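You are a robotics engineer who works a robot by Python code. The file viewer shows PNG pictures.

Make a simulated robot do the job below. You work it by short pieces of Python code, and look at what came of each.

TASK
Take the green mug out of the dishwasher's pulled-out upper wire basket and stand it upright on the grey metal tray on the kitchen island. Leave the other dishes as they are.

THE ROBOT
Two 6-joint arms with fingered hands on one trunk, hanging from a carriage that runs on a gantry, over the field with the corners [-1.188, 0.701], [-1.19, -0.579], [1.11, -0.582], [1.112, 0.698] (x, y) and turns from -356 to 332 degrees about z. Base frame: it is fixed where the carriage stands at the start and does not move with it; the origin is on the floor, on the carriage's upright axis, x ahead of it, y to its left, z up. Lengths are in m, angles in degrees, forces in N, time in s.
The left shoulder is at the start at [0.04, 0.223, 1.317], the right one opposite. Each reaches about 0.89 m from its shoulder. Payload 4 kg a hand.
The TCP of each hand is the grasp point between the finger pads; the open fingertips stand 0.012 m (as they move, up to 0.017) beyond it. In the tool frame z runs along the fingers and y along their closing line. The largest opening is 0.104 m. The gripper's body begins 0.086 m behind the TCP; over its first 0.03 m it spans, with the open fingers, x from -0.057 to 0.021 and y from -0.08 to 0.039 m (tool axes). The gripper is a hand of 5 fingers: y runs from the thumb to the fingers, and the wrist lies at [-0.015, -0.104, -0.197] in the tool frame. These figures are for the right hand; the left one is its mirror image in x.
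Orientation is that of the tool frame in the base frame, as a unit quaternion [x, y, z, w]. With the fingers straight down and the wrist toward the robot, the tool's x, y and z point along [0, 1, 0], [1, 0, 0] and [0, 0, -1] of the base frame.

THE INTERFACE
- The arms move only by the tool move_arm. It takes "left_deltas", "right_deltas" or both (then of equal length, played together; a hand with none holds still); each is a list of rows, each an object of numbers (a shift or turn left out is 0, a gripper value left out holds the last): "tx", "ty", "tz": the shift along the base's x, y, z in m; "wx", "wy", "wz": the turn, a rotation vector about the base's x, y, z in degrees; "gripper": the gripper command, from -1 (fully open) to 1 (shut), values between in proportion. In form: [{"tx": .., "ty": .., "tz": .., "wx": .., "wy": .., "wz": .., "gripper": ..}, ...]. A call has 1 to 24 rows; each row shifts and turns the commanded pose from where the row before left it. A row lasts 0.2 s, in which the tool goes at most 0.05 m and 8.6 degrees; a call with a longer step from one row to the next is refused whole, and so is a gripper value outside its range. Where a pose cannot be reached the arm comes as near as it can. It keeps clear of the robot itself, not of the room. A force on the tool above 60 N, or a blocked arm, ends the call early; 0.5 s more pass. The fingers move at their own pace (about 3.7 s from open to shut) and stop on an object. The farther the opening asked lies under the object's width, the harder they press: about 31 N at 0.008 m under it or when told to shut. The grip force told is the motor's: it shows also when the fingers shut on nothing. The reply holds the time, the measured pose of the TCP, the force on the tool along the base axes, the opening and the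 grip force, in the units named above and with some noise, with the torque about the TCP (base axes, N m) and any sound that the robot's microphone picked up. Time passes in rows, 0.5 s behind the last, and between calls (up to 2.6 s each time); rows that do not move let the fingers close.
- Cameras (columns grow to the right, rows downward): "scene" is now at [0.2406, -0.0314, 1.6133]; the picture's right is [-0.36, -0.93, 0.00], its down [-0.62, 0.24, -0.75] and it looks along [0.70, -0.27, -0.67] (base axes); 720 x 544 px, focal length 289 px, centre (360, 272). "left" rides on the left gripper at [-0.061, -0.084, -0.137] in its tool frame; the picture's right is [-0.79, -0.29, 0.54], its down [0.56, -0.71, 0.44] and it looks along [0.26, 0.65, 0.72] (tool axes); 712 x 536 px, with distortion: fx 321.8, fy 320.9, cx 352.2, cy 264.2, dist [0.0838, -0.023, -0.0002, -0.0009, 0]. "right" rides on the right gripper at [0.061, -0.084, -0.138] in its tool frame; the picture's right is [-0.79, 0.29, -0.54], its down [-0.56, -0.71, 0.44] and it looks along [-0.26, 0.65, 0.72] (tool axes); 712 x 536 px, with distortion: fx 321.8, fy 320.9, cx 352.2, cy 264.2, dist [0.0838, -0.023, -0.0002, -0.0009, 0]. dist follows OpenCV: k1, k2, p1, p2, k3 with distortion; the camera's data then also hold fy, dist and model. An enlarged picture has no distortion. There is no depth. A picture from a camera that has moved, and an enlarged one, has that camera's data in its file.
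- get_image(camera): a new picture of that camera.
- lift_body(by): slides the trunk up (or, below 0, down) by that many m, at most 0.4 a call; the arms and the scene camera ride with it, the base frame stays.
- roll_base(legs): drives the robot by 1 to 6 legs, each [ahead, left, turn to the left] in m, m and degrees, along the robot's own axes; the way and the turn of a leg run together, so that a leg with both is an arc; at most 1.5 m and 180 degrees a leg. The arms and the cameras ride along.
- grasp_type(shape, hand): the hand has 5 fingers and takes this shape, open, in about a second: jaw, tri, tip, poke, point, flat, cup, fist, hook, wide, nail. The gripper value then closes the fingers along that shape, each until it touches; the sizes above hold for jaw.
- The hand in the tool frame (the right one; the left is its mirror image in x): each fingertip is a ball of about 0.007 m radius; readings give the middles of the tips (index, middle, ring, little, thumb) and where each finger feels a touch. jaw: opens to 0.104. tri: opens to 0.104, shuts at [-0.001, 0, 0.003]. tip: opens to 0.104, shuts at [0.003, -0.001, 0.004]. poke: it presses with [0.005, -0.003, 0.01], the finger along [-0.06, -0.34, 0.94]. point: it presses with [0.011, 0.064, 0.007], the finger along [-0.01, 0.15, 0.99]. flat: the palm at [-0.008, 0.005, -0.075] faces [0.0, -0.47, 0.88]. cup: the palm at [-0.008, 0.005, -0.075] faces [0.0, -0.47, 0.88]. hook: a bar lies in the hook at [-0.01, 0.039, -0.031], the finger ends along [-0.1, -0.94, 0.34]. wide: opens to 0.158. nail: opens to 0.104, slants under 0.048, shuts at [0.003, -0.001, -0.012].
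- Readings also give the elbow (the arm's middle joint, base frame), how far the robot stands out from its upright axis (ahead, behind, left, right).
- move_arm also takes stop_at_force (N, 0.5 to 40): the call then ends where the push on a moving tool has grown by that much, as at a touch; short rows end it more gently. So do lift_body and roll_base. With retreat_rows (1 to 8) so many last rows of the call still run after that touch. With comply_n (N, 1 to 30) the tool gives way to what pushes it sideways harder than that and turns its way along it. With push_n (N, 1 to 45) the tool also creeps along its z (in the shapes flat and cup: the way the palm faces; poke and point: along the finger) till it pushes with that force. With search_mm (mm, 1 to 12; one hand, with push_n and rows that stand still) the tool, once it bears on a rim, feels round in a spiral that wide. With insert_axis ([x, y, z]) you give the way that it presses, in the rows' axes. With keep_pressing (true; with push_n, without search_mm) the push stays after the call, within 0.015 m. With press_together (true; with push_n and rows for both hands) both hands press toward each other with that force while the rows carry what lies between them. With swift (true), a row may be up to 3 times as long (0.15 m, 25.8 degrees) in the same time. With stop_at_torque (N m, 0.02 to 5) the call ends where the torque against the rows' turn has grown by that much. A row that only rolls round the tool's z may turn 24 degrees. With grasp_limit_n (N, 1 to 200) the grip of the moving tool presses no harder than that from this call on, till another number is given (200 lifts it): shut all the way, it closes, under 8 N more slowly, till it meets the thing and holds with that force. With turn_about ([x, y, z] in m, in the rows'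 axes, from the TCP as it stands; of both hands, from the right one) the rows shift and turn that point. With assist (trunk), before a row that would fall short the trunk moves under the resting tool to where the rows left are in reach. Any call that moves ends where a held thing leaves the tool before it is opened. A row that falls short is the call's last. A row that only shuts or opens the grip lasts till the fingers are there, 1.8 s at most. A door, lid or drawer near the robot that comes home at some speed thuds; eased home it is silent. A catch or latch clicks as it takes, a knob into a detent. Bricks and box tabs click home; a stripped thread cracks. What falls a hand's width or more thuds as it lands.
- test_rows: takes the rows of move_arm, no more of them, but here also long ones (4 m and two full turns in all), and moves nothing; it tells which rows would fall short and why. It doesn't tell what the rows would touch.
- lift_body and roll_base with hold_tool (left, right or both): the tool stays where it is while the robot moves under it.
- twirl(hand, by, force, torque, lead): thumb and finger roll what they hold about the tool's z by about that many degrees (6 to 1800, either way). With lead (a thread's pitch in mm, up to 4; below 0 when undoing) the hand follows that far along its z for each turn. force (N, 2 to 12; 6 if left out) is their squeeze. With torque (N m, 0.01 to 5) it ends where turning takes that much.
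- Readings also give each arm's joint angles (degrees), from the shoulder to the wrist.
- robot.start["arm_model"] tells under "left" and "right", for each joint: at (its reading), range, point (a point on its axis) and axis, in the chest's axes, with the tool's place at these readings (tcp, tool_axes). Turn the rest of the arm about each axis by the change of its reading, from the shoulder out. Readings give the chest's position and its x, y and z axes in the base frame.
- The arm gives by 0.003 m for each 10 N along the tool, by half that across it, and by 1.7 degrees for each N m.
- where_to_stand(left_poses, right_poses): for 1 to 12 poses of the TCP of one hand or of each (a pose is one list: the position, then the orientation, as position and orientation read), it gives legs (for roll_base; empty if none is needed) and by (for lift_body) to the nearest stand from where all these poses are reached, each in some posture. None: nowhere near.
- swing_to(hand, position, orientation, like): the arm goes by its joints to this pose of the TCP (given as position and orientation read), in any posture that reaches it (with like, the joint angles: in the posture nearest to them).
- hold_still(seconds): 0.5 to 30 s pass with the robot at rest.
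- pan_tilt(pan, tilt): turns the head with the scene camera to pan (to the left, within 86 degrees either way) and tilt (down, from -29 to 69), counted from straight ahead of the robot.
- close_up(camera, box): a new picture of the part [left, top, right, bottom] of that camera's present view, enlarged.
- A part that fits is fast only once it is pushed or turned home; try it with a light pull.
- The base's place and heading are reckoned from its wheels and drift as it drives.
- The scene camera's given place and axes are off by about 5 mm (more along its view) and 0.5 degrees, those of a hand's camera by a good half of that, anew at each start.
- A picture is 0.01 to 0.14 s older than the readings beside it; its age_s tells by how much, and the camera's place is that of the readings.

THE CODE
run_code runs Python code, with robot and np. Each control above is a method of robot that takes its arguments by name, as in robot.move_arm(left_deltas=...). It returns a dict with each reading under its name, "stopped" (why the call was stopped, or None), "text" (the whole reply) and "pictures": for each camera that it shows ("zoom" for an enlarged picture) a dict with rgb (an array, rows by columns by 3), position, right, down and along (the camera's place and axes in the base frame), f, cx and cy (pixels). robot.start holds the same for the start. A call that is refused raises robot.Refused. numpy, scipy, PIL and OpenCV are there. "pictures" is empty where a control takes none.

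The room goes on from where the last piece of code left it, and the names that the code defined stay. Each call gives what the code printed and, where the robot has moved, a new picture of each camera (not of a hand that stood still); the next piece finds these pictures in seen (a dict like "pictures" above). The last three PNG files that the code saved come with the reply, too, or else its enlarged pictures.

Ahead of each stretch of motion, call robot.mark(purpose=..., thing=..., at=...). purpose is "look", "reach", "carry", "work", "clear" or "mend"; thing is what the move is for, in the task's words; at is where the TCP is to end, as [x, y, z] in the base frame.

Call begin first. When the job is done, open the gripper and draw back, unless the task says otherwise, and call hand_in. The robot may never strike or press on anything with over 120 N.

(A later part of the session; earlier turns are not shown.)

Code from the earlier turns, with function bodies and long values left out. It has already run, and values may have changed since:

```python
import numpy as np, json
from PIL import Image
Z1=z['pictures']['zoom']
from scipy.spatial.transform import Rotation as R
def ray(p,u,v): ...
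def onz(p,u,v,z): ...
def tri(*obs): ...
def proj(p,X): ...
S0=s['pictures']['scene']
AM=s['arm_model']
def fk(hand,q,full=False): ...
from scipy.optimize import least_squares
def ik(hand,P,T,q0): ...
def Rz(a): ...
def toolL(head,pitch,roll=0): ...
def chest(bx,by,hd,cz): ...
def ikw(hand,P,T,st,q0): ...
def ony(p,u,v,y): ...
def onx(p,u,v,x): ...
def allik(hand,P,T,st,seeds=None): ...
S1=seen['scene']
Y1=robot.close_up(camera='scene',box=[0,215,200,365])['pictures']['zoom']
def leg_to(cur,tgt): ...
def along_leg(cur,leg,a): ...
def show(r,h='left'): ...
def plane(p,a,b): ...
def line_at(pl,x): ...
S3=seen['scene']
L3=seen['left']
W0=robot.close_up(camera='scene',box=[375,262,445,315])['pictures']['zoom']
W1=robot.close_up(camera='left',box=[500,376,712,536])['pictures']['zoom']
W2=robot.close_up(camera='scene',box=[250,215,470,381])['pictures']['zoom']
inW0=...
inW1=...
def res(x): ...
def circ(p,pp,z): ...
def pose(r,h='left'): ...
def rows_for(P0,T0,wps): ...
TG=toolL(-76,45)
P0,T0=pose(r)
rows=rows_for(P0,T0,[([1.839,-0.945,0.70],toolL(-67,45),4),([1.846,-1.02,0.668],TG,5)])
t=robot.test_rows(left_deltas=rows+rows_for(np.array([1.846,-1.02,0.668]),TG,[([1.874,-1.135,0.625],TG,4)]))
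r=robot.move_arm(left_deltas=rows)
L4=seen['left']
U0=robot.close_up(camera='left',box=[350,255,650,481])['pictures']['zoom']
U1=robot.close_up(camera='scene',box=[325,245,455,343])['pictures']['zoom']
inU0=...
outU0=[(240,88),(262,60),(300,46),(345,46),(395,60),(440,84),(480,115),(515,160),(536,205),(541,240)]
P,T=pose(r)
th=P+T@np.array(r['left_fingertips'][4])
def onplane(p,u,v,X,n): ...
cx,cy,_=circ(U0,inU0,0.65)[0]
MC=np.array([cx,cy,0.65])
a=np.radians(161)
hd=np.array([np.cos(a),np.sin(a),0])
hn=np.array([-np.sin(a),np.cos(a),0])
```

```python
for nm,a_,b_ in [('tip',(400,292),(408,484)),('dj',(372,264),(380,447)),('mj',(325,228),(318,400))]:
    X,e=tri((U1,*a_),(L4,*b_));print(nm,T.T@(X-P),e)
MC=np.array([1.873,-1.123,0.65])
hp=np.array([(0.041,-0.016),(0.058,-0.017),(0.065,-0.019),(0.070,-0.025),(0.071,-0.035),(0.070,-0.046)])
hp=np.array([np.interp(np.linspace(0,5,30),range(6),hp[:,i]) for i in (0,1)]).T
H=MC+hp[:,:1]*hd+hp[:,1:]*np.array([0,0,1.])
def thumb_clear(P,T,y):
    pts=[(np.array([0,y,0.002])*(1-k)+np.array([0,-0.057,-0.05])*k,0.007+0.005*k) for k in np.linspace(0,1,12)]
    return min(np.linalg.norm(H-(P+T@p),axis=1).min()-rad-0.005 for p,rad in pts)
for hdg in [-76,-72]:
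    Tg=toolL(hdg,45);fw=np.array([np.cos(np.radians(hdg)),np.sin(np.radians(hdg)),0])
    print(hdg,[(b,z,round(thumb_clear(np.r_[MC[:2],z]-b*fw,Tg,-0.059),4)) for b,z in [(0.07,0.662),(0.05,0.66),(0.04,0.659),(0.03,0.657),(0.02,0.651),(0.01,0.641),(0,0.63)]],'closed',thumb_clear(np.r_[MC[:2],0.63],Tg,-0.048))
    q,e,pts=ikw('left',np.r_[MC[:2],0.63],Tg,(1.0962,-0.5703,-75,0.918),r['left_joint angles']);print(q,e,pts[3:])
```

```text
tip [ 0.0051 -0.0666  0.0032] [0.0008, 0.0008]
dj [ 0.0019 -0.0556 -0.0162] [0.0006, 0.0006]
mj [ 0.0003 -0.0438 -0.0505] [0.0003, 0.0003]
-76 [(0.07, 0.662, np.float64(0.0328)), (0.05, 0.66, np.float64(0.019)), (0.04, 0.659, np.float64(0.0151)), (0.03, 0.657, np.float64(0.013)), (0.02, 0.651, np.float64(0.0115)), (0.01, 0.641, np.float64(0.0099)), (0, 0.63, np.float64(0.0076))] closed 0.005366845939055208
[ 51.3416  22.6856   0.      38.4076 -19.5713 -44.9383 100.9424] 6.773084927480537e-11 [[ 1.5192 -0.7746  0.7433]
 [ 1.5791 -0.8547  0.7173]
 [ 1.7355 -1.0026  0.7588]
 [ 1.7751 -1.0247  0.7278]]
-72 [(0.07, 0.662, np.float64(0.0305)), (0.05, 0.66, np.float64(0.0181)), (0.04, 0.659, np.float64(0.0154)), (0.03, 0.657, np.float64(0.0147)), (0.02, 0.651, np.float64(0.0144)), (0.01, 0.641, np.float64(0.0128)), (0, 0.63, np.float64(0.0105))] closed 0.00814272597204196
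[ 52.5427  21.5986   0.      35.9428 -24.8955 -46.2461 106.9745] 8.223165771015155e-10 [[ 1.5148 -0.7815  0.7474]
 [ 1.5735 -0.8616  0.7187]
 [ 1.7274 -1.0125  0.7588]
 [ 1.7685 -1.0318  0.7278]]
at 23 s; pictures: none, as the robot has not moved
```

```python
TG=toolL(-74,45);fw=np.array([np.cos(np.radians(-74)),np.sin(np.radians(-74)),0])
G=np.r_[MC[:2],0.629]
def gp(b,z): return np.r_[G[:2],z]-b*fw
P0,T0=pose(r)
rows=rows_for(P0,T0,[(gp(0.07,0.657),TG,2),(gp(0.035,0.652),TG,2),(gp(0.015,0.643),TG,1),(G,TG,2)])
robot.mark(purpose='reach',thing='green mug',at=G.tolist())
r=robot.move_arm(left_deltas=rows,stop_at_force=6)
show(r)
S5=None
U2=robot.close_up(camera='left',box=[230,190,570,520])['pictures']['zoom']
U3=robot.close_up(camera='scene',box=[345,245,465,336])['pictures']['zoom']
```

```text
stopped None
t 28.3
left_position [1.8748, -1.1181, 0.6296]
left_orientation [0.558, 0.738, -0.229, 0.304]
left_force [-0.2, -0.2, -0.3]
left_ft_torque [0.0, -0.01, -0.01]
left_gripper_width 0.104
left_grip_force 0.0
left_joint angles [51.8, 22.4, 0.0, 37.4, -21.9, -45.6, 103.6]
left_elbow [1.5192, -0.7746, 0.7465]
robot x, y, heading [1.0974, -0.5698, -75.0]
chest position [1.0959, -0.565, 0.9176]
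EXTRA left joints allow a turn about the tool's z of [50.0, -20.0]
EXTRA the left forearm leant on something, up to 24 N
at 28 s; pictures: scene, right, left, 038_zoom.png, 039_zoom.png
```

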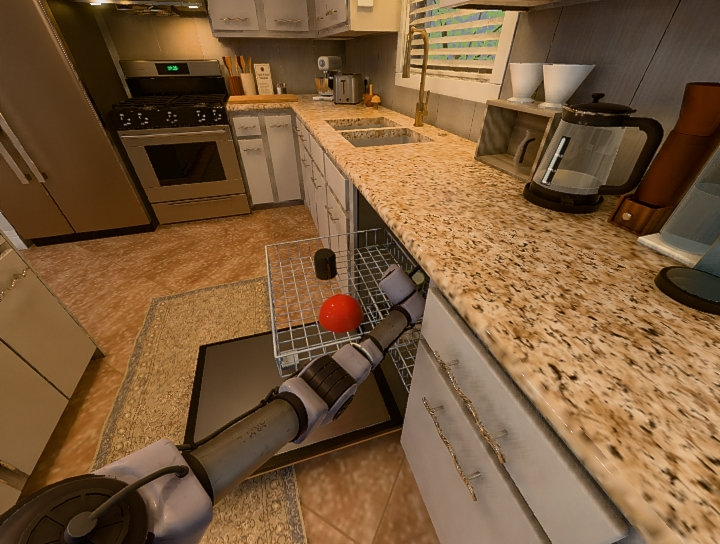

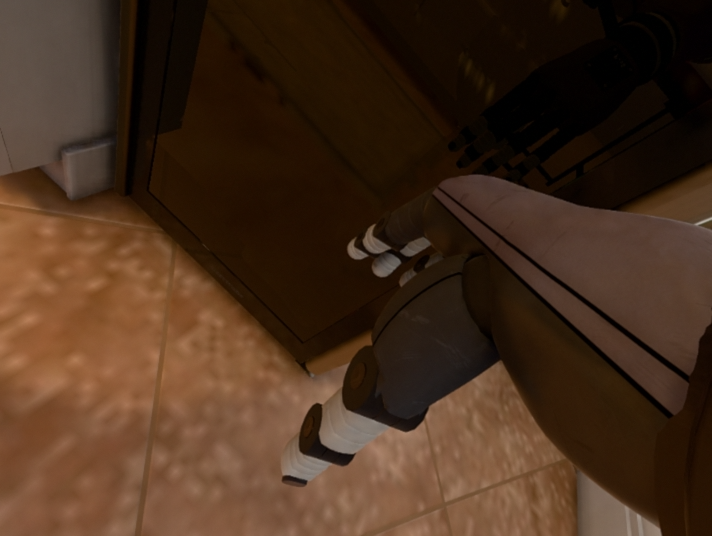

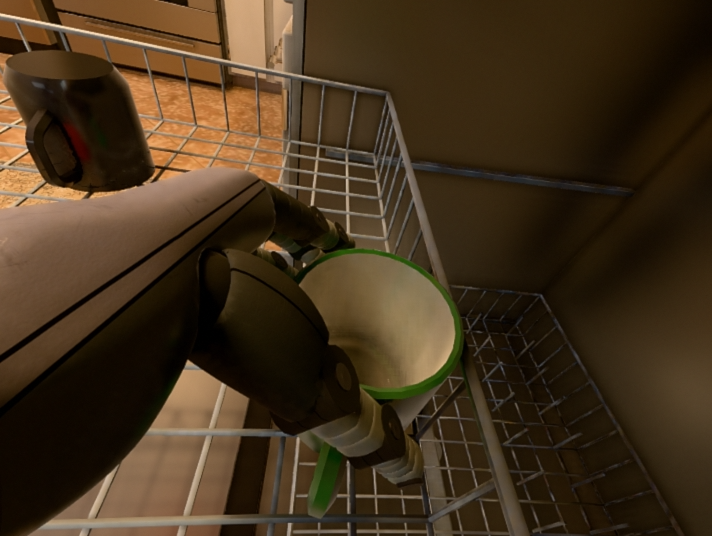

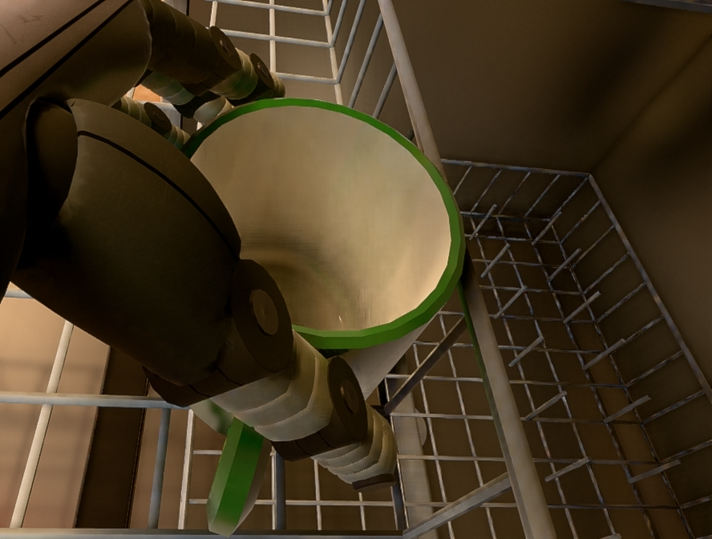

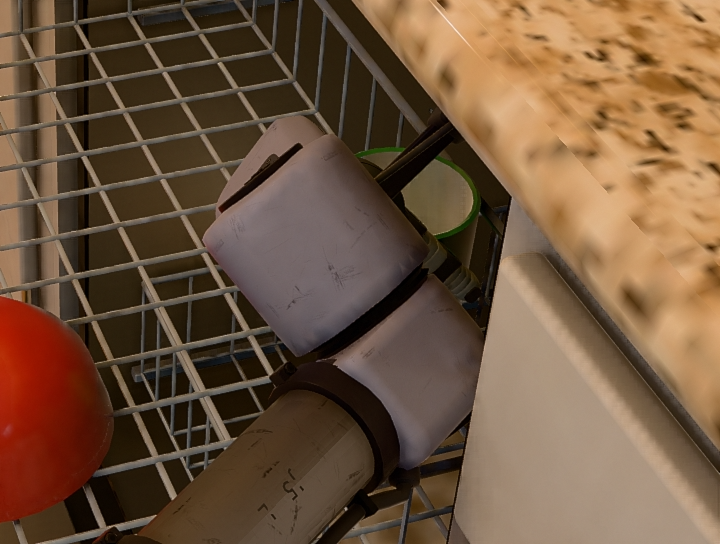

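```python
print(r['text'])
inU2=[(195,155),(215,133),(245,115),(285,106),(325,109),(365,123),(400,145),(428,175),(446,210),(451,245),(442,280),(420,306),(390,323),(350,331),(310,329)]
for z in [0.64,0.645,0.65,0.655]: print(z,circ(U2,inU2,z),circ(U0,inU0,z)[0])
P,T=pose(r)
cx,cy,_=circ(U2,inU2,0.65)[0];print('mug in tool',T.T@(np.array([cx,cy,P[2]])-P))
for uv,z in [((243,440),0.637),((228,500),0.63)]:
    d=onz(U2,*uv,z)-[cx,cy,0];print('handle',np.degrees(np.arctan2(d[1],d[0])),np.linalg.norm(d[:2]))
def axes(hand,q):
    m=AM[hand];Rm=np.eye(3);out=[]
    for i in range(7):
        a=np.array(m['axis'][i]);out.append(Rm@a)
        if np.linalg.norm(a)>0.5: Rm=Rm@R.from_rotvec(a/np.linalg.norm(a)*np.radians(q[i]-m['at'][i])).as_matrix()
    return np.array(out)
STN=(1.0962,-0.5703,-75,0.918)
for hdg,pt in [(-74,45),(-78,45),(-80,45),(-82,45),(-82,48)]:
    Tg=toolL(hdg,pt)
    q,e,pts=ikw('left',np.r_[MC[:2],0.631],Tg,STN,r['left_joint angles']);ax=axes('left',q)@Rz(-75).T
    a6=ax[5]*np.sign(-ax[5][2])
    print(hdg,pt,q.round(0),'wrist',pts[5],'housing end',pts[5]+0.07*a6,'thumb',round(thumb_clear(np.r_[MC[:2],0.631],Tg,-0.059),4),round(thumb_clear(np.r_[MC[:2],0.631],Tg,-0.048),4))
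```

```text
t: 28.3
left_position: [1.8748, -1.1181, 0.6296]
left_orientation: [0.558, 0.738, -0.229, 0.304]
left_force: [-0.2, -0.2, -0.3]
left_ft_torque: [0.0, -0.01, -0.01]
left_gripper_width: 0.104
left_grip_force: 0.0
left_shape: jaw
left_fingertips: [[-0.0109, 0.0582, 0.0031], [0.0096, 0.0582, 0.0038], [0.0311, 0.0592, 0.0], [0.055, 0.0546, -0.0186], [0.0005, -0.0592, 0.0016]]
left_joint angles: [51.8, 22.4, 0.0, 37.4, -21.9, -45.6, 103.6]
left_elbow: [1.5192, -0.7746, 0.7465]
right_position: [0.7943, -1.0023, 0.4312]
right_orientation: [0.992, 0.13, 0.0, -0.002]
right_force: [0.9, -0.3, -1.3]
right_ft_torque: [0.01, 0.04, 0.01]
right_gripper_width: 0.1037
right_grip_force: 0.1
right_shape: jaw
right_fingertips: [[0.012, 0.0587, 0.0031], [-0.0108, 0.0591, 0.0035], [-0.03, 0.0591, 0.0005], [-0.0549, 0.0553, -0.0183], [-0.0002, -0.0597, 0.0017]]
right_joint angles: [-32.2, 41.1, 0.0, 120.1, 18.4, -47.6, 26.5]
right_elbow: [0.6431, -0.6145, 0.6815]
left joints allow a turn about the tool's z of: [50.0, -20.0]
the left forearm leant on something, up to 24 N
trunk travel left (down, up): [-0.17, 0.63]
robot x, y, heading: [1.0974, -0.5698, -75.0]
stands out: [0.75, 0.146, 0.687, 0.525]
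chest position: [1.0959, -0.565, 0.9176]
chest axes: [[0.2577, -0.9662, -0.0028], [0.9662, 0.2577, 0.001], [-0.0002, -0.003, 1.0]]
head pan, tilt: [58.1, 37.1]
0.64 (array([ 1.8805, -1.125 ,  0.0416]), np.float64(0.00047740837216393717)) [ 1.881  -1.1326  0.0408]
0.645 (array([ 1.8766, -1.1236,  0.04  ]), np.float64(0.0004589328148500299)) [ 1.8771 -1.1282  0.0396]
0.65 (array([ 1.8726, -1.1222,  0.0384]), np.float64(0.00044045725757081017)) [ 1.8733 -1.1238  0.0384]
0.655 (array([ 1.8687, -1.1208,  0.0368]), np.float64(0.00042198170030165877)) [ 1.8695 -1.1194  0.0372]
mug in tool [-0.0024 -0.0032  0.0023]
handle 162.33292291162482 0.061027869864287744
handle 163.10922677637333 0.0709394667594901
-74 45 [ 52.  22.   0.  37. -22. -46. 104.] wrist [ 1.7314 -1.0075  0.7598] housing end [ 1.6839 -1.0388  0.7191] thumb 0.0098 0.0074
-78 45 [ 51.  23.   0.  40. -17. -44.  98.] wrist [ 1.7398 -0.9979  0.7598] housing end [ 1.6903 -1.0317  0.7236] thumb 0.007 0.0046
-80 45 [ 51.  24.   0.  40. -14. -44.  95.] wrist [ 1.7442 -0.9933  0.7598] housing end [ 1.6938 -1.0283  0.7262] thumb 0.0057 0.0033
-82 45 [ 50.  24.   0.  41. -11. -43.  91.] wrist [ 1.7488 -0.9889  0.7598] housing end [ 1.6975 -1.0249  0.7288] thumb 0.0042 0.002
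-82 48 [ 53.  24.   0.  39. -12. -45.  89.] wrist [ 1.7498 -0.9957  0.7675] housing end [ 1.6984 -1.032   0.7368] thumb 0.0053 0.0028
at 28 s; pictures: none, as the robot has not moved
```

```python
G2=np.array([1.8722,-1.1212,0.631]);TG2=toolL(-81,45)
rows=rows_for(G,TG,[(G2,TG2,3)])
robot.mark(purpose='mend',thing='green mug',at=G2.tolist())
r=robot.move_arm(left_deltas=rows)
show(r)
U4=robot.close_up(camera='left',box=[230,190,570,520])['pictures']['zoom']
U5=robot.close_up(camera='scene',box=[345,245,465,336])['pictures']['zoom']
```

```text
stopped None
t 30.0
left_position [1.8719, -1.1204, 0.6306]
left_orientation [0.599, 0.703, -0.249, 0.291]
left_force [-0.1, -0.5, -0.5]
left_ft_torque [0.01, 0.0, 0.0]
left_gripper_width 0.104
left_grip_force 0.1
left_joint angles [49.2, 24.4, 0.0, 42.7, -11.8, -44.4, 93.0]
left_elbow [1.5264, -0.7623, 0.7331]
robot x, y, heading [1.0975, -0.57, -75.0]
chest position [1.0962, -0.5699, 0.9174]
EXTRA left joints allow a turn about the tool's z of [40.0, -30.0]
EXTRA the left forearm leant on something, up to 21 N
at 30 s; pictures: scene, right, left, 042_zoom.png, 043_zoom.png
```

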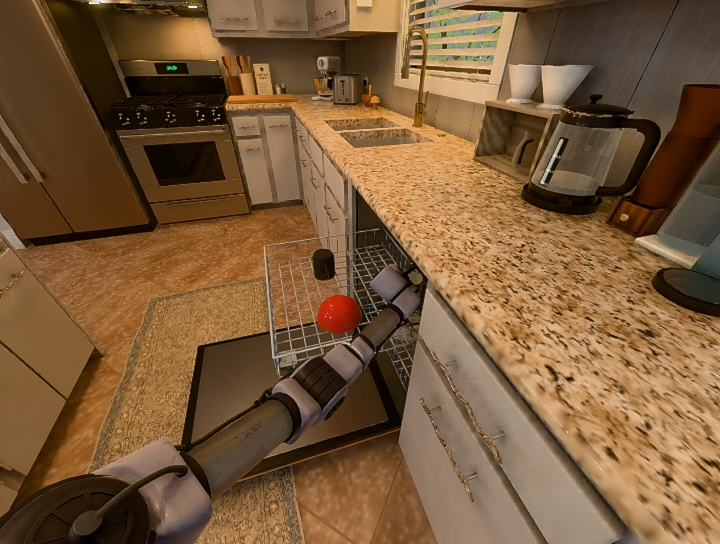

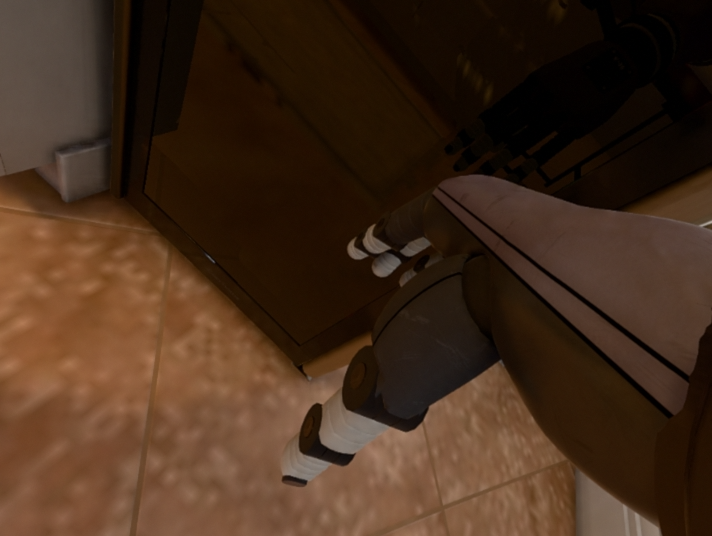

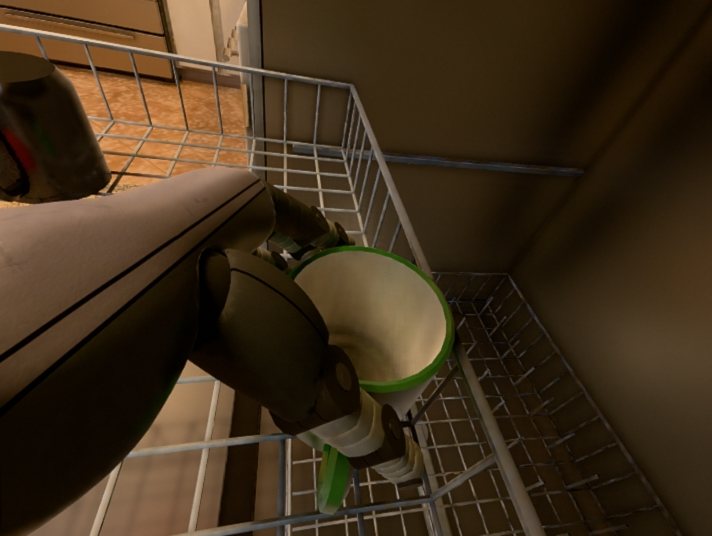

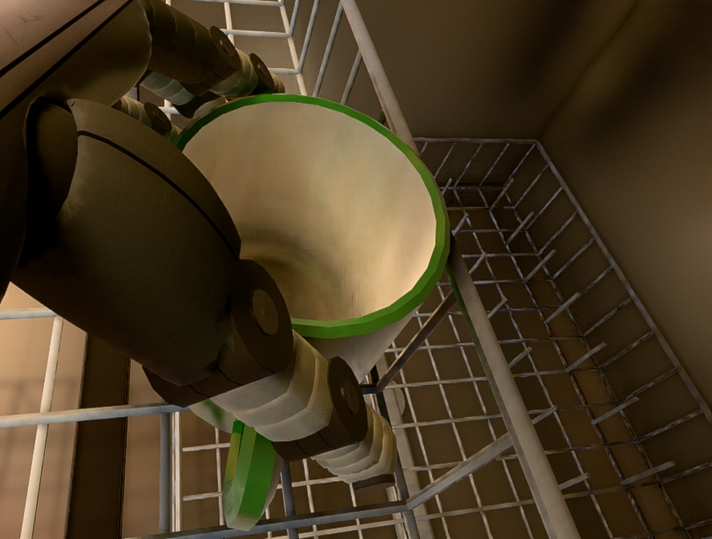

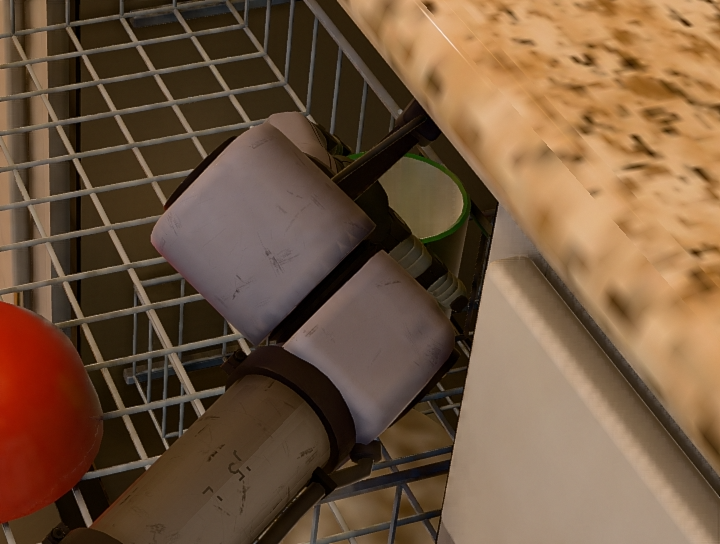

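```python
robot.mark(purpose='reach',thing='green mug',at=G2.tolist())
r=robot.move_arm(left_deltas=[{'gripper':-0.2},{},{}],grasp_limit_n=22)
show(r);print(r['left_fingertips'])
U6=robot.close_up(camera='left',box=[230,190,570,520])['pictures']['zoom']
```

```text
stopped None
t 31.6
left_position [1.872, -1.1205, 0.6308]
left_orientation [0.599, 0.703, -0.25, 0.29]
left_force [-0.4, 0.4, 1.0]
left_ft_torque [0.06, 0.06, 0.02]
left_gripper_width 0.0708
left_grip_force 22.6
left_joint angles [49.3, 24.4, 0.0, 42.6, -11.6, -44.6, 92.9]
left_elbow [1.5284, -0.7664, 0.7351]
robot x, y, heading [1.0975, -0.57, -75.0]
chest position [1.0962, -0.5701, 0.9174]
EXTRA left_mean force [-0.51, -0.29, 0.75]
EXTRA left_touch [[-0.0093, 0.0404, -0.0019], [0.0086, 0.0389, 0.0051], [0.028, 0.0341, 0.0013], None, [-0.0011, -0.0379, 0.0034]]
EXTRA right_mean force [-0.13, 0.15, 0.11]
EXTRA left joints allow a turn about the tool's z of [40.0, -30.0]
[[-0.0089, 0.0434, 0.0041], [0.0102, 0.0423, 0.0035], [0.0286, 0.0402, 0.0002], [0.0507, 0.0386, -0.0116], [0.0001, -0.0426, 0.0033]]
at 32 s; pictures: scene, left, 046_zoom.png
```

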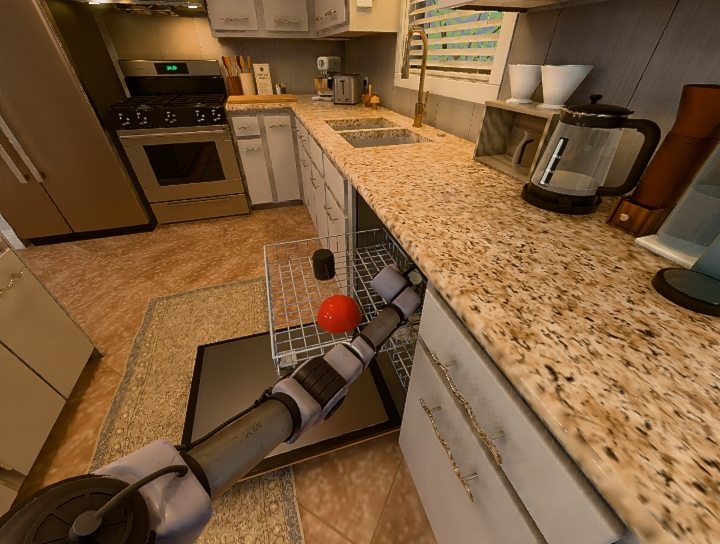

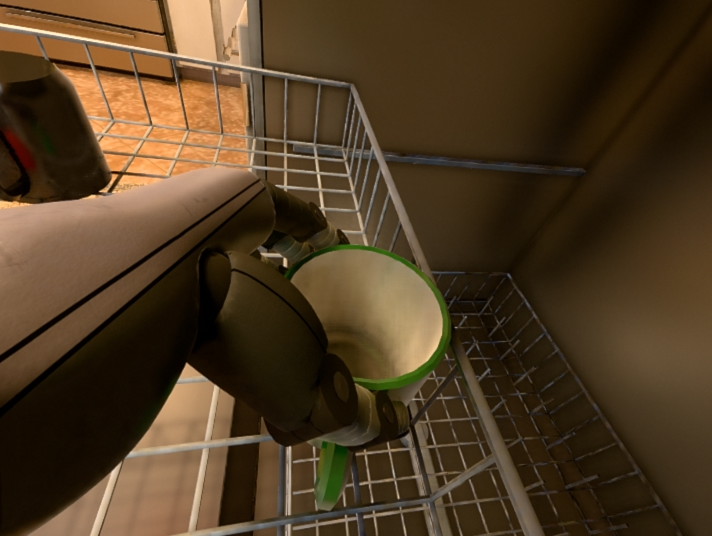

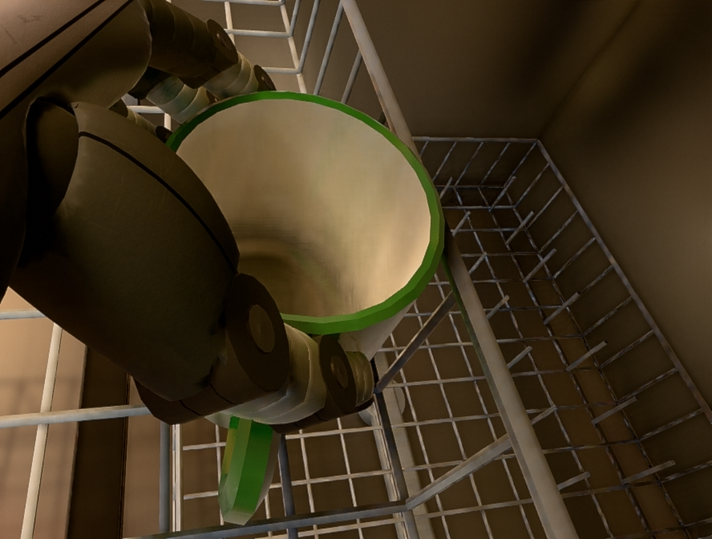

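```python
wps=[([1.872,-1.117,0.645],TG2,2),([1.868,-1.06,0.658],toolL(-80,45),3),([1.860,-1.01,0.683],toolL(-76,45),3),([1.849,-0.958,0.72],toolL(-69,45),3),([1.836,-0.905,0.745],toolL(-61,45),3)]
rows=rows_for(G2,TG2,wps)
t=robot.test_rows(left_deltas=rows);print(t['text'])
if 'every row is in reach' in t['text']:
    robot.mark(purpose='carry',thing='green mug',at=[1.836,-0.905,0.745])
    r=robot.move_arm(left_deltas=rows)
    show(r)
    U7=robot.close_up(camera='left',box=[230,190,570,520])['pictures']['zoom']
    U8=robot.close_up(camera='scene',box=[290,230,430,336])['pictures']['zoom']
```

```text
every row is in reach
left fingertips at the last pose, as now bent (base frame): [[1.877, -0.891, 0.748], [1.871, -0.88, 0.734], [1.86, -0.867, 0.724], [1.848, -0.846, 0.717], [1.798, -0.927, 0.742]]
stopped None
t 35.4
left_position [1.8359, -0.9033, 0.7438]
left_orientation [0.47, 0.795, -0.196, 0.331]
left_force [-0.1, 0.3, -3.0]
left_ft_torque [0.05, 0.0, 0.0]
left_gripper_width 0.07
left_grip_force 21.9
left_joint angles [11.2, 54.8, 0.0, 107.9, 5.7, -91.0, 124.1]
left_elbow [1.6118, -0.5441, 0.7312]
robot x, y, heading [1.0975, -0.57, -75.0]
chest position [1.0959, -0.5697, 0.9174]
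EXTRA left_touch [[-0.0075, 0.0375, 0.0032], [0.0083, 0.0398, 0.0039], [0.028, 0.0332, 0.0011], None, [-0.0017, -0.0379, 0.0027]]
EXTRA left joints allow a turn about the tool's z of [20.0, -40.0]
at 35 s; pictures: scene, left, 050_zoom.png, 051_zoom.png
```

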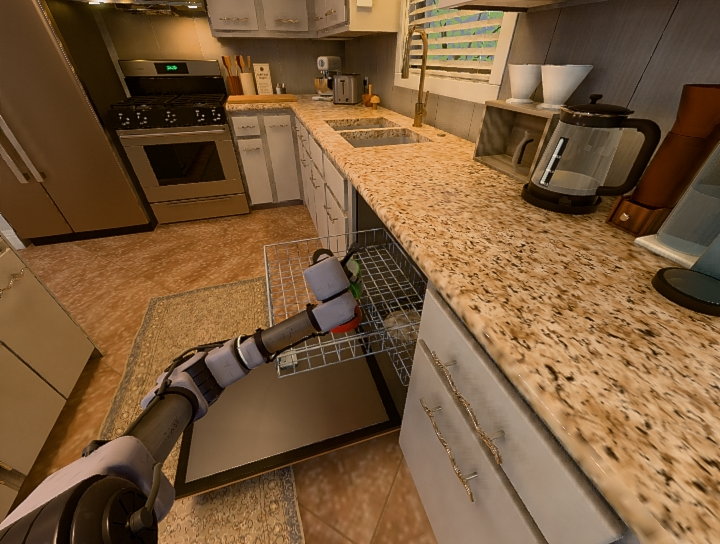

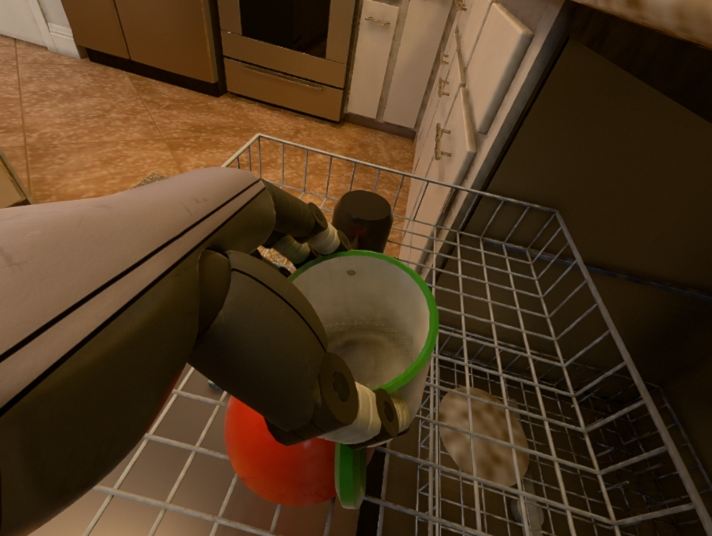

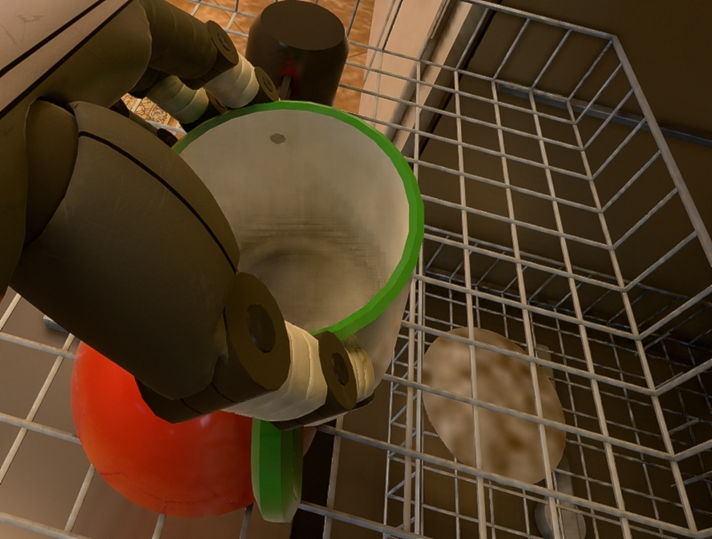

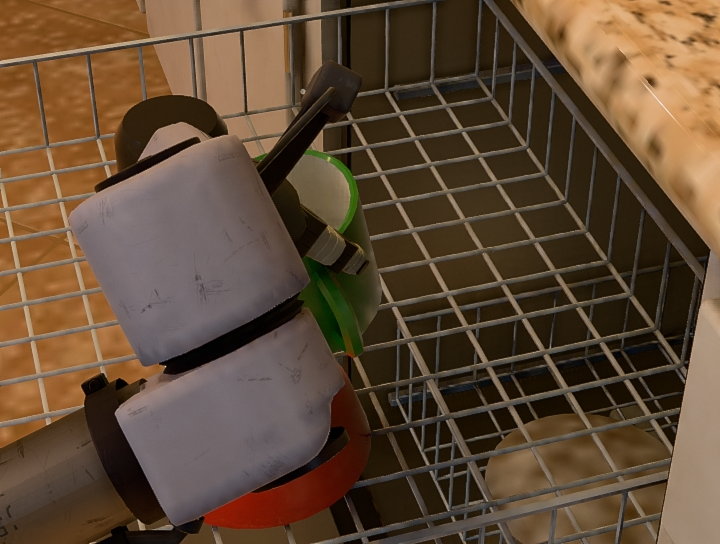

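```python
def fitmug(obs,P,T,rin,x0=None):
    # obs: (picture, pixels, radius factor); pose in the tool frame
    def un(x): 
        n=np.array([-np.cos(x[3])*np.cos(x[4]),np.sin(x[4]),-np.sin(x[3])*np.cos(x[4])]);return x[:3],n
    def res(x):
        c,n=un(x);C=P+T@c;N=T@n
        return np.array([np.linalg.norm(onplane(p,u,v,C,N)-C)-rin*k for p,pp,k in obs for u,v in pp])
    f=least_squares(res,x0 if x0 is not None else [-0.01,0,-0.02,np.radians(60),0],x_scale=[.01,.01,.01,.3,.3])
    return f.x,un(f.x),np.abs(f.fun).max()
inU7=[(182,156),(200,138),(225,122),(255,112),(288,109),(320,114),(352,128),(382,151),(402,182),(410,215),(404,250),(386,283),(358,310),(325,329)]
inU6=[(177,152),(195,127),(225,109),(262,99),(300,100),(340,112),(378,132),(408,160),(426,192),(431,228),(422,262),(400,290),(370,308),(335,317),(300,317)]
P,T=pose(r)
for rin in [0.0355,0.037]:
    x,(c,n),e=fitmug([(U7,inU7,1)],P,T,rin);print('now',c,np.degrees(x[3:]),e)
    x,(c,n),e=fitmug([(U6,inU6,1)],np.array([1.872,-1.1205,0.6308]),R.from_quat([0.599,0.703,-0.25,0.29]).as_matrix(),rin,[-0.015,0,-0.015,np.radians(45),0]);print('at grasp',c,np.degrees(x[3:]),e)
print(r['left_fingertips'])
print(robot.get_image(camera='left')['text'])
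```

```text
now [-0.0067 -0.0019 -0.0167] [58.5778 -4.1203] 0.00038472156151808656
at grasp [-0.019  -0.0056 -0.0237] [45.2654 -0.2965] 0.0005365383776353427
now [-0.0045  0.0016 -0.0116] [58.5778 -4.1202] 0.0004009777934759762
at grasp [-0.0172 -0.0022 -0.0188] [45.2654 -0.2965] 0.000559209140445209
[[-0.0092, 0.042, 0.004], [0.0098, 0.0442, 0.0037], [0.0295, 0.0391, 0.0001], [0.0507, 0.0386, -0.0116], [-0.0012, -0.0422, 0.0037]]
taken
at 35 s; pictures: none, as the robot has not moved
```

```python
A=robot.close_up(camera='left',box=[280,220,460,420])['pictures']['zoom']
r=robot.hold_still(seconds=0.5)
show(r);print(r['left_fingertips'])
B=robot.close_up(camera='left',box=[280,220,460,420])['pictures']['zoom']
def gmask(p):
    a=p['rgb'].astype(float);return (a[...,1]>a[...,0]*1.25)&(a[...,1]>a[...,2]*1.8)&(a[...,1]>35)
for p in (A,B):
    m=gmask(p);yy,xx=np.nonzero(m);print(m.sum(),xx.mean(),yy.mean(),np.percentile(xx,99),np.percentile(yy,1))
```

```text
stopped None
t 35.9
left_position [1.8359, -0.9033, 0.7437]
left_orientation [0.47, 0.795, -0.194, 0.331]
left_force [0.5, -0.2, -3.3]
left_ft_torque [0.02, 0.02, 0.05]
left_gripper_width 0.07
left_grip_force 22.0
left_joint angles [11.2, 54.8, 0.0, 107.9, 5.7, -91.0, 124.1]
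left_elbow [1.6118, -0.5441, 0.7312]
robot x, y, heading [1.0975, -0.57, -75.0]
chest position [1.0959, -0.5697, 0.9174]
EXTRA left_mean force [-0.08, -0.06, -2.87]
EXTRA left_touch [[-0.0088, 0.0381, 0.0035], [0.0094, 0.0401, 0.0052], [0.0288, 0.0329, 0.0001], None, [-0.001, -0.0373, 0.0029]]
EXTRA right_mean force [0.09, -0.15, -0.06]
[[-0.0092, 0.042, 0.004], [0.0098, 0.0442, 0.0037], [0.0295, 0.0391, 0.0001], [0.0507, 0.0386, -0.0116], [-0.0012, -0.0422, 0.0037]]
13702 438.89198657130345 261.14202306232664 539.0 86.0
13707 438.979572481214 261.0514335740862 539.0 86.0
at 36 s; pictures: scene, 054_zoom.png, 056_zoom.png
```

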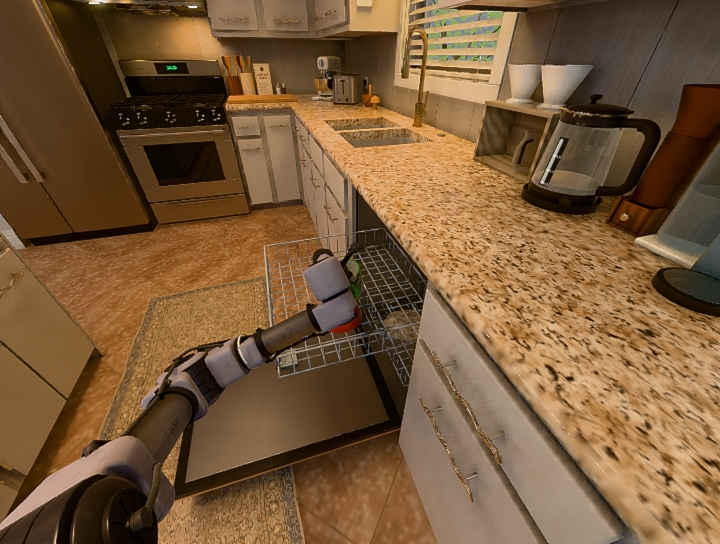

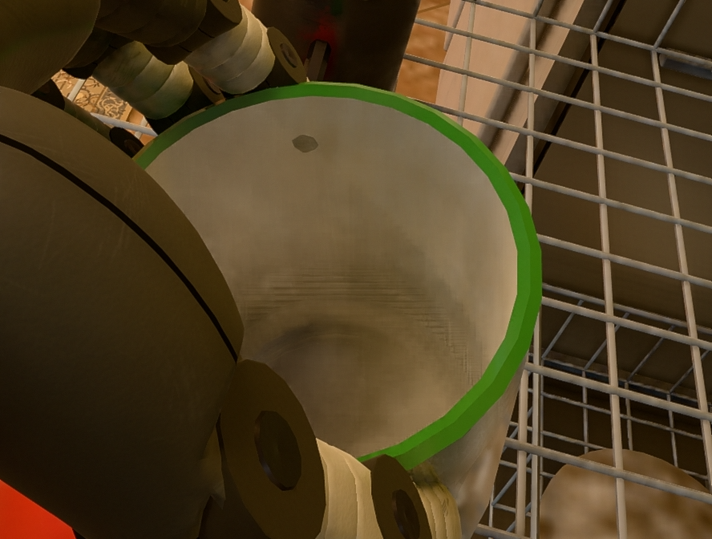

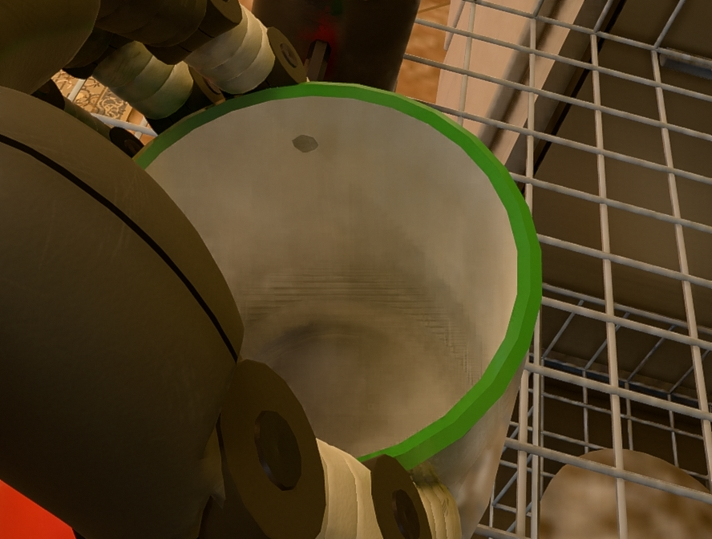

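```python
tc=[onz(Z1,*uv,0.942) for uv in [(287,176),(486,177),(296,403),(20,395)]];print(np.array(tc),np.mean(tc,0))
print('vase',tri((Z1,400,48),(Y1,450,78)),'flower',tri((S0,103,114),(S1,90,156)),tri((S0,127,103),(S1,122,145)))
cur=r['robot x, y, heading'];ST2=(0.80,-0.12,2)
leg=leg_to(cur,ST2);print(leg)
relL=Rz(cur[2]).T@(np.array(r['left_position'])-[cur[0],cur[1],0])
for a_ in np.linspace(0,1,11):
    x,y,h=along_leg(cur,leg,a_)
    print(np.round([x,y,h],3),'R fingers',(Rz(h)@[0.425,-0.38,0]+[x,y,0]).round(3)[:2],(Rz(h)@[0.42,-0.47,0]+[x,y,0]).round(3)[:2],'L',(Rz(h)@relL+[x,y,0.4]).round(3))
for z in [1.10,1.0]:
    q,e,pts=ikw('left',np.array([1.29,0.56,z]),toolL(16,58.6),(*ST2,1.317),r['left_joint angles']);print(q,e,pts[3:])
a=S3['rgb'][215:385,250:470];b=seen['scene']['rgb'][215:385,250:470]
Image.fromarray(np.hstack([a,b])).resize((1320,510),Image.LANCZOS).save('cmp.png')
```

```text
[[1.5207 0.6131 0.942 ]
 [1.4212 0.3639 0.942 ]
 [1.0522 0.4964 0.942 ]
 [1.1658 0.7595 0.942 ]] [1.29   0.5582 0.942 ]
vase (array([1.9817, 0.5718, 0.9008]), [0.0025, 0.0025]) flower (array([1.9362, 0.5018, 1.2918]), [0.0011, 0.0011]) (array([2.0286, 0.4189, 1.3099]), [0.0016, 0.0016])
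[-0.5470666975252293, 0.19944981628351718, 77.0]
[  1.098  -0.57  -75.   ] R fingers [ 0.84  -1.079] [ 0.752 -1.097] L [ 1.836 -0.903  1.144]
[  1.099  -0.512 -67.3  ] R fingers [ 0.912 -1.051] [ 0.827 -1.081] L [ 1.875 -0.743  1.144]
[  1.092  -0.454 -59.6  ] R fingers [ 0.979 -1.013] [ 0.899 -1.054] L [ 1.892 -0.579  1.144]
[  1.078  -0.398 -51.9  ] R fingers [ 1.041 -0.967] [ 0.967 -1.018] L [ 1.888 -0.414  1.144]
[  1.056  -0.344 -44.2  ] R fingers [ 1.096 -0.912] [ 1.03  -0.973] L [ 1.861 -0.252  1.144]
[  1.027  -0.293 -36.5  ] R fingers [ 1.143 -0.851] [ 1.085 -0.921] L [ 1.813 -0.094  1.144]
[  0.992  -0.247 -28.8  ] R fingers [ 1.181 -0.785] [ 1.134 -0.861] L [1.744 0.055 1.144]
[  0.951  -0.206 -21.1  ] R fingers [ 1.211 -0.713] [ 1.174 -0.795] L [1.655 0.195 1.144]
[  0.905  -0.17  -13.4  ] R fingers [ 1.23  -0.639] [ 1.204 -0.725] L [1.549 0.321 1.144]
[ 0.854 -0.142 -5.7  ] R fingers [ 1.239 -0.562] [ 1.225 -0.651] L [1.427 0.431 1.144]
[ 0.8  -0.12  2.  ] R fingers [ 1.238 -0.485] [ 1.236 -0.575] L [1.291 0.524 1.144]
[ 20.8896  48.6084   0.      93.9633   5.4274 -94.0546 106.7223] 7.031345968161404e-13 [[0.9325 0.3661 1.1152]
 [1.0315 0.387  1.1367]
 [1.2076 0.4279 1.2605]
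 [1.2205 0.466  1.223 ]]
[ 14.0226  42.5699   0.      86.7881  -0.826  -81.8967 111.1071] 9.86337884109248e-14 [[0.9148 0.3401 1.0785]
 [1.0144 0.3677 1.0764]
 [1.2076 0.4279 1.1605]
 [1.2205 0.466  1.123 ]]
at 36 s; pictures: cmp.png
```

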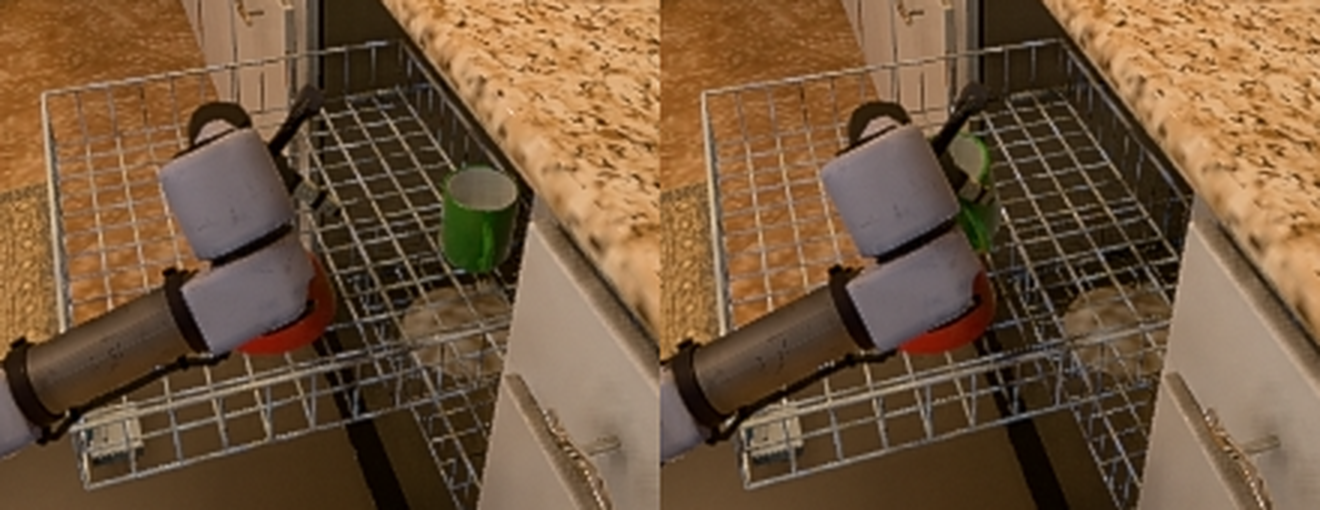

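```python
robot.mark(purpose='carry',thing='green mug',at=[1.29,0.55,1.0])
r=robot.lift_body(by=0.4)
show(r)
B=robot.close_up(camera='left',box=[280,220,460,420])['pictures']['zoom']
m=gmask(B);yy,xx=np.nonzero(m);st=(m.sum(),xx.mean(),yy.mean(),np.percentile(xx,99),np.percentile(yy,1));print(st)
if r['stopped'] is None and abs(st[3]-539)<6 and abs(st[4]-86)<6:
    r=robot.roll_base(legs=[leg_to(r['robot x, y, heading'],ST2)])
    show(r)
    B=robot.close_up(camera='left',box=[280,220,460,420])['pictures']['zoom']
    m=gmask(B);yy,xx=np.nonzero(m);print(m.sum(),xx.mean(),yy.mean(),np.percentile(xx,99),np.percentile(yy,1))
```

```text
stopped None
t 41.5
left_position [1.8351, -0.9043, 1.1429]
left_orientation [0.47, 0.795, -0.193, 0.331]
left_force [0.3, -0.1, -3.0]
left_ft_torque [0.02, -0.01, -0.05]
left_gripper_width 0.0716
left_grip_force 21.6
left_joint angles [11.6, 54.4, 0.0, 107.8, 5.4, -91.3, 123.7]
left_elbow [1.6107, -0.5462, 1.127]
robot x, y, heading [1.0975, -0.57, -75.0]
chest position [1.0969, -0.5697, 1.3155]
EXTRA left_touch [[-0.0082, 0.0376, 0.0036], [0.0091, 0.0401, 0.0055], [0.0277, 0.0328, 0.0012], None, [-0.0009, -0.0383, 0.0033]]
(np.int64(13447), np.float64(428.0774894028408), np.float64(255.34401725291886), np.float64(539.0), np.float64(87.0))
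stopped None
t 45.9
left_position [1.2776, 0.5299, 1.1442]
left_orientation [-0.138, 0.913, 0.058, 0.378]
left_force [-0.7, 0.2, -2.9]
left_ft_torque [-0.04, 0.02, 0.0]
left_gripper_width 0.0718
left_grip_force 21.8
left_joint angles [12.0, 54.1, 0.0, 107.6, 5.1, -91.7, 123.5]
left_elbow [0.8832, 0.3861, 1.1251]
robot x, y, heading [0.796, -0.1213, 2.8]
chest position [0.795, -0.1236, 1.3165]
EXTRA left_touch [[-0.0081, 0.0382, 0.0038], [0.0086, 0.0401, 0.0052], [0.0284, 0.0326, 0.0003], None, [-0.0012, -0.0381, 0.0034]]
EXTRA cut short leg 1
13765 429.9535779150018 258.868725027243 537.0 86.0
at 46 s; pictures: scene, right, left, 059_zoom.png, 061_zoom.png
```

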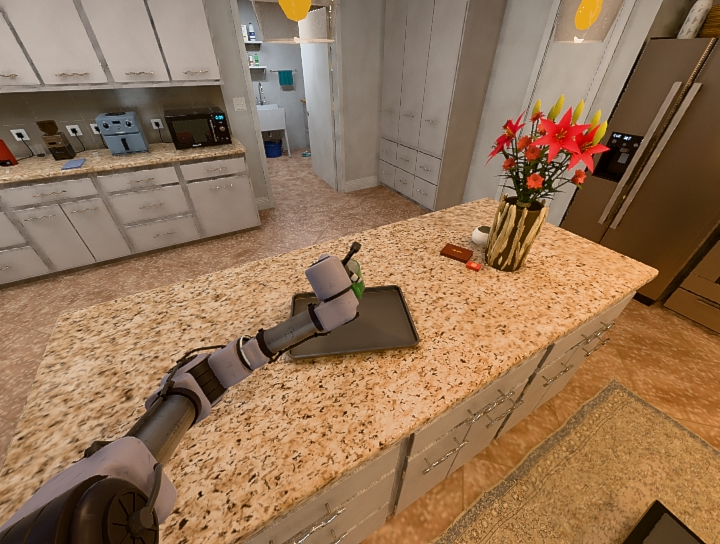

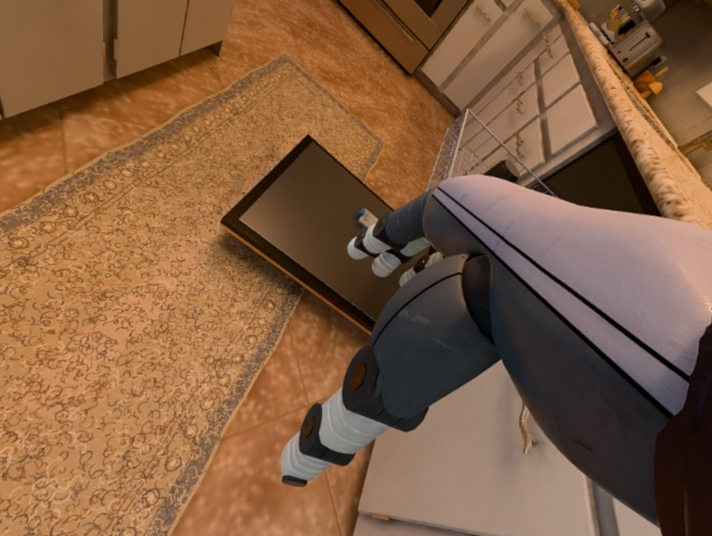

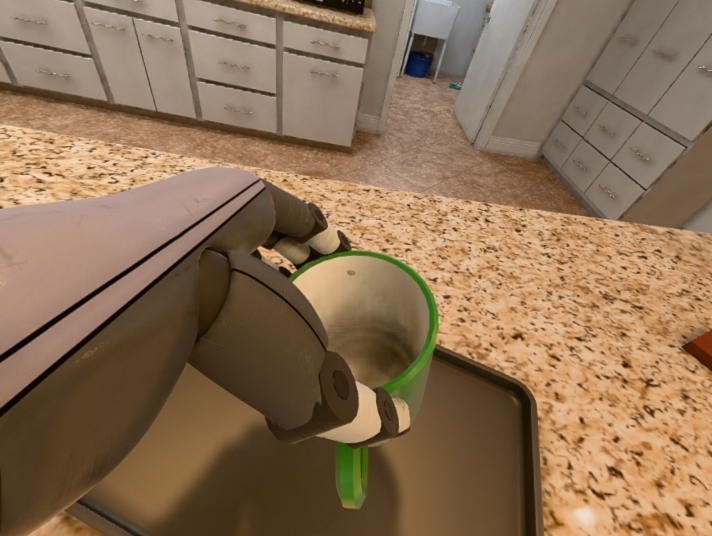

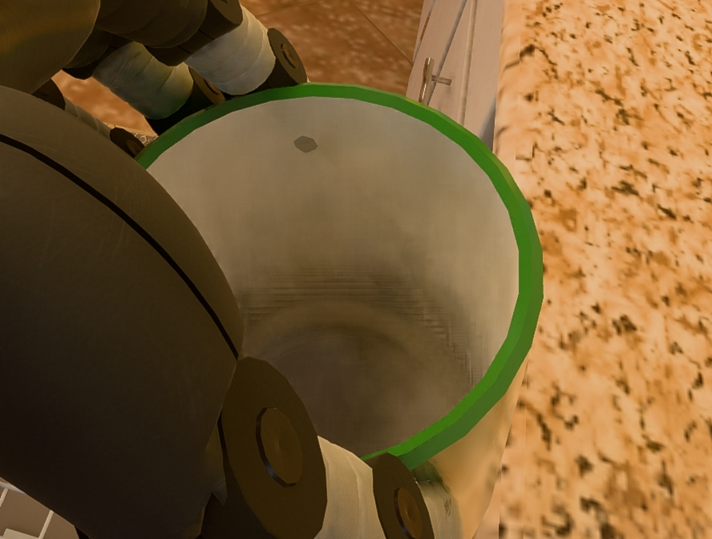

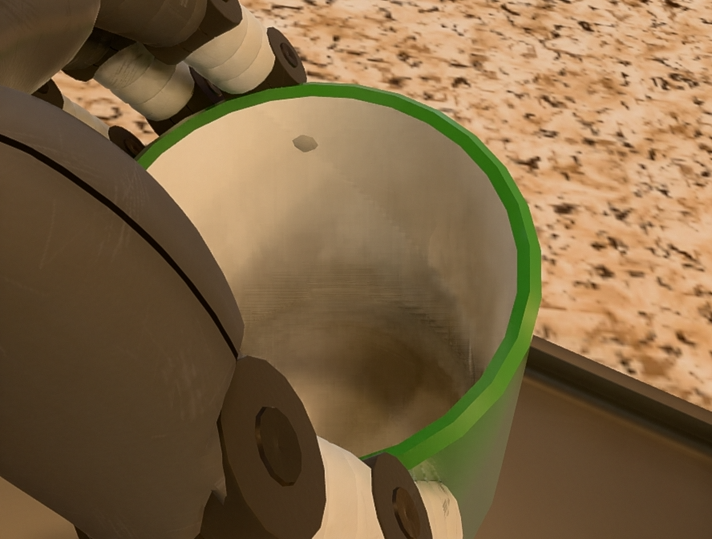

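```python
S6=seen['scene'];L6=seen['left']
Q0=robot.close_up(camera='scene',box=[275,240,435,365])['pictures']['zoom']
Q1=robot.close_up(camera='left',box=[290,240,560,536])['pictures']['zoom']
P,T=pose(r)
inB=[(149,169),(180,141),(220,118),(265,103),(310,97),(355,99),(400,111),(440,132),(477,166),(503,205),(516,250),(517,295),(503,340),(477,381),(440,418),(400,443),(365,456)]
x,(c,n),e=fitmug([(B,inB,1)],P,T,0.036);print(c,np.degrees(x[3:]),e)
print('far right corner',tri((S6,400,286),(L6,530,385)),tri((S6,400,286),(L6,530,385),(Z1,287,177),(Y1,140,277)))
tc=np.array([onz(S6,*uv,0.942) for uv in [(400,285),(420,344),(288,358),(293,293)]]);print(tc,tc.mean(0))
```

```text
[-0.0074 -0.0026 -0.0188] [61.1103 -1.303 ] 0.0001863403612270345
far right corner (array([1.552 , 0.6332, 0.9088]), [0.0032, 0.0032]) (array([1.5308, 0.6186, 0.9335]), [0.0081, 0.0043, 0.0017, 0.0068])
[[1.5257 0.6044 0.942 ]
 [1.4192 0.3545 0.942 ]
 [1.0666 0.4954 0.942 ]
 [1.168  0.753  0.942 ]] [1.2949 0.5518 0.942 ]
at 46 s; pictures: 063_zoom.png, 064_zoom.png
```

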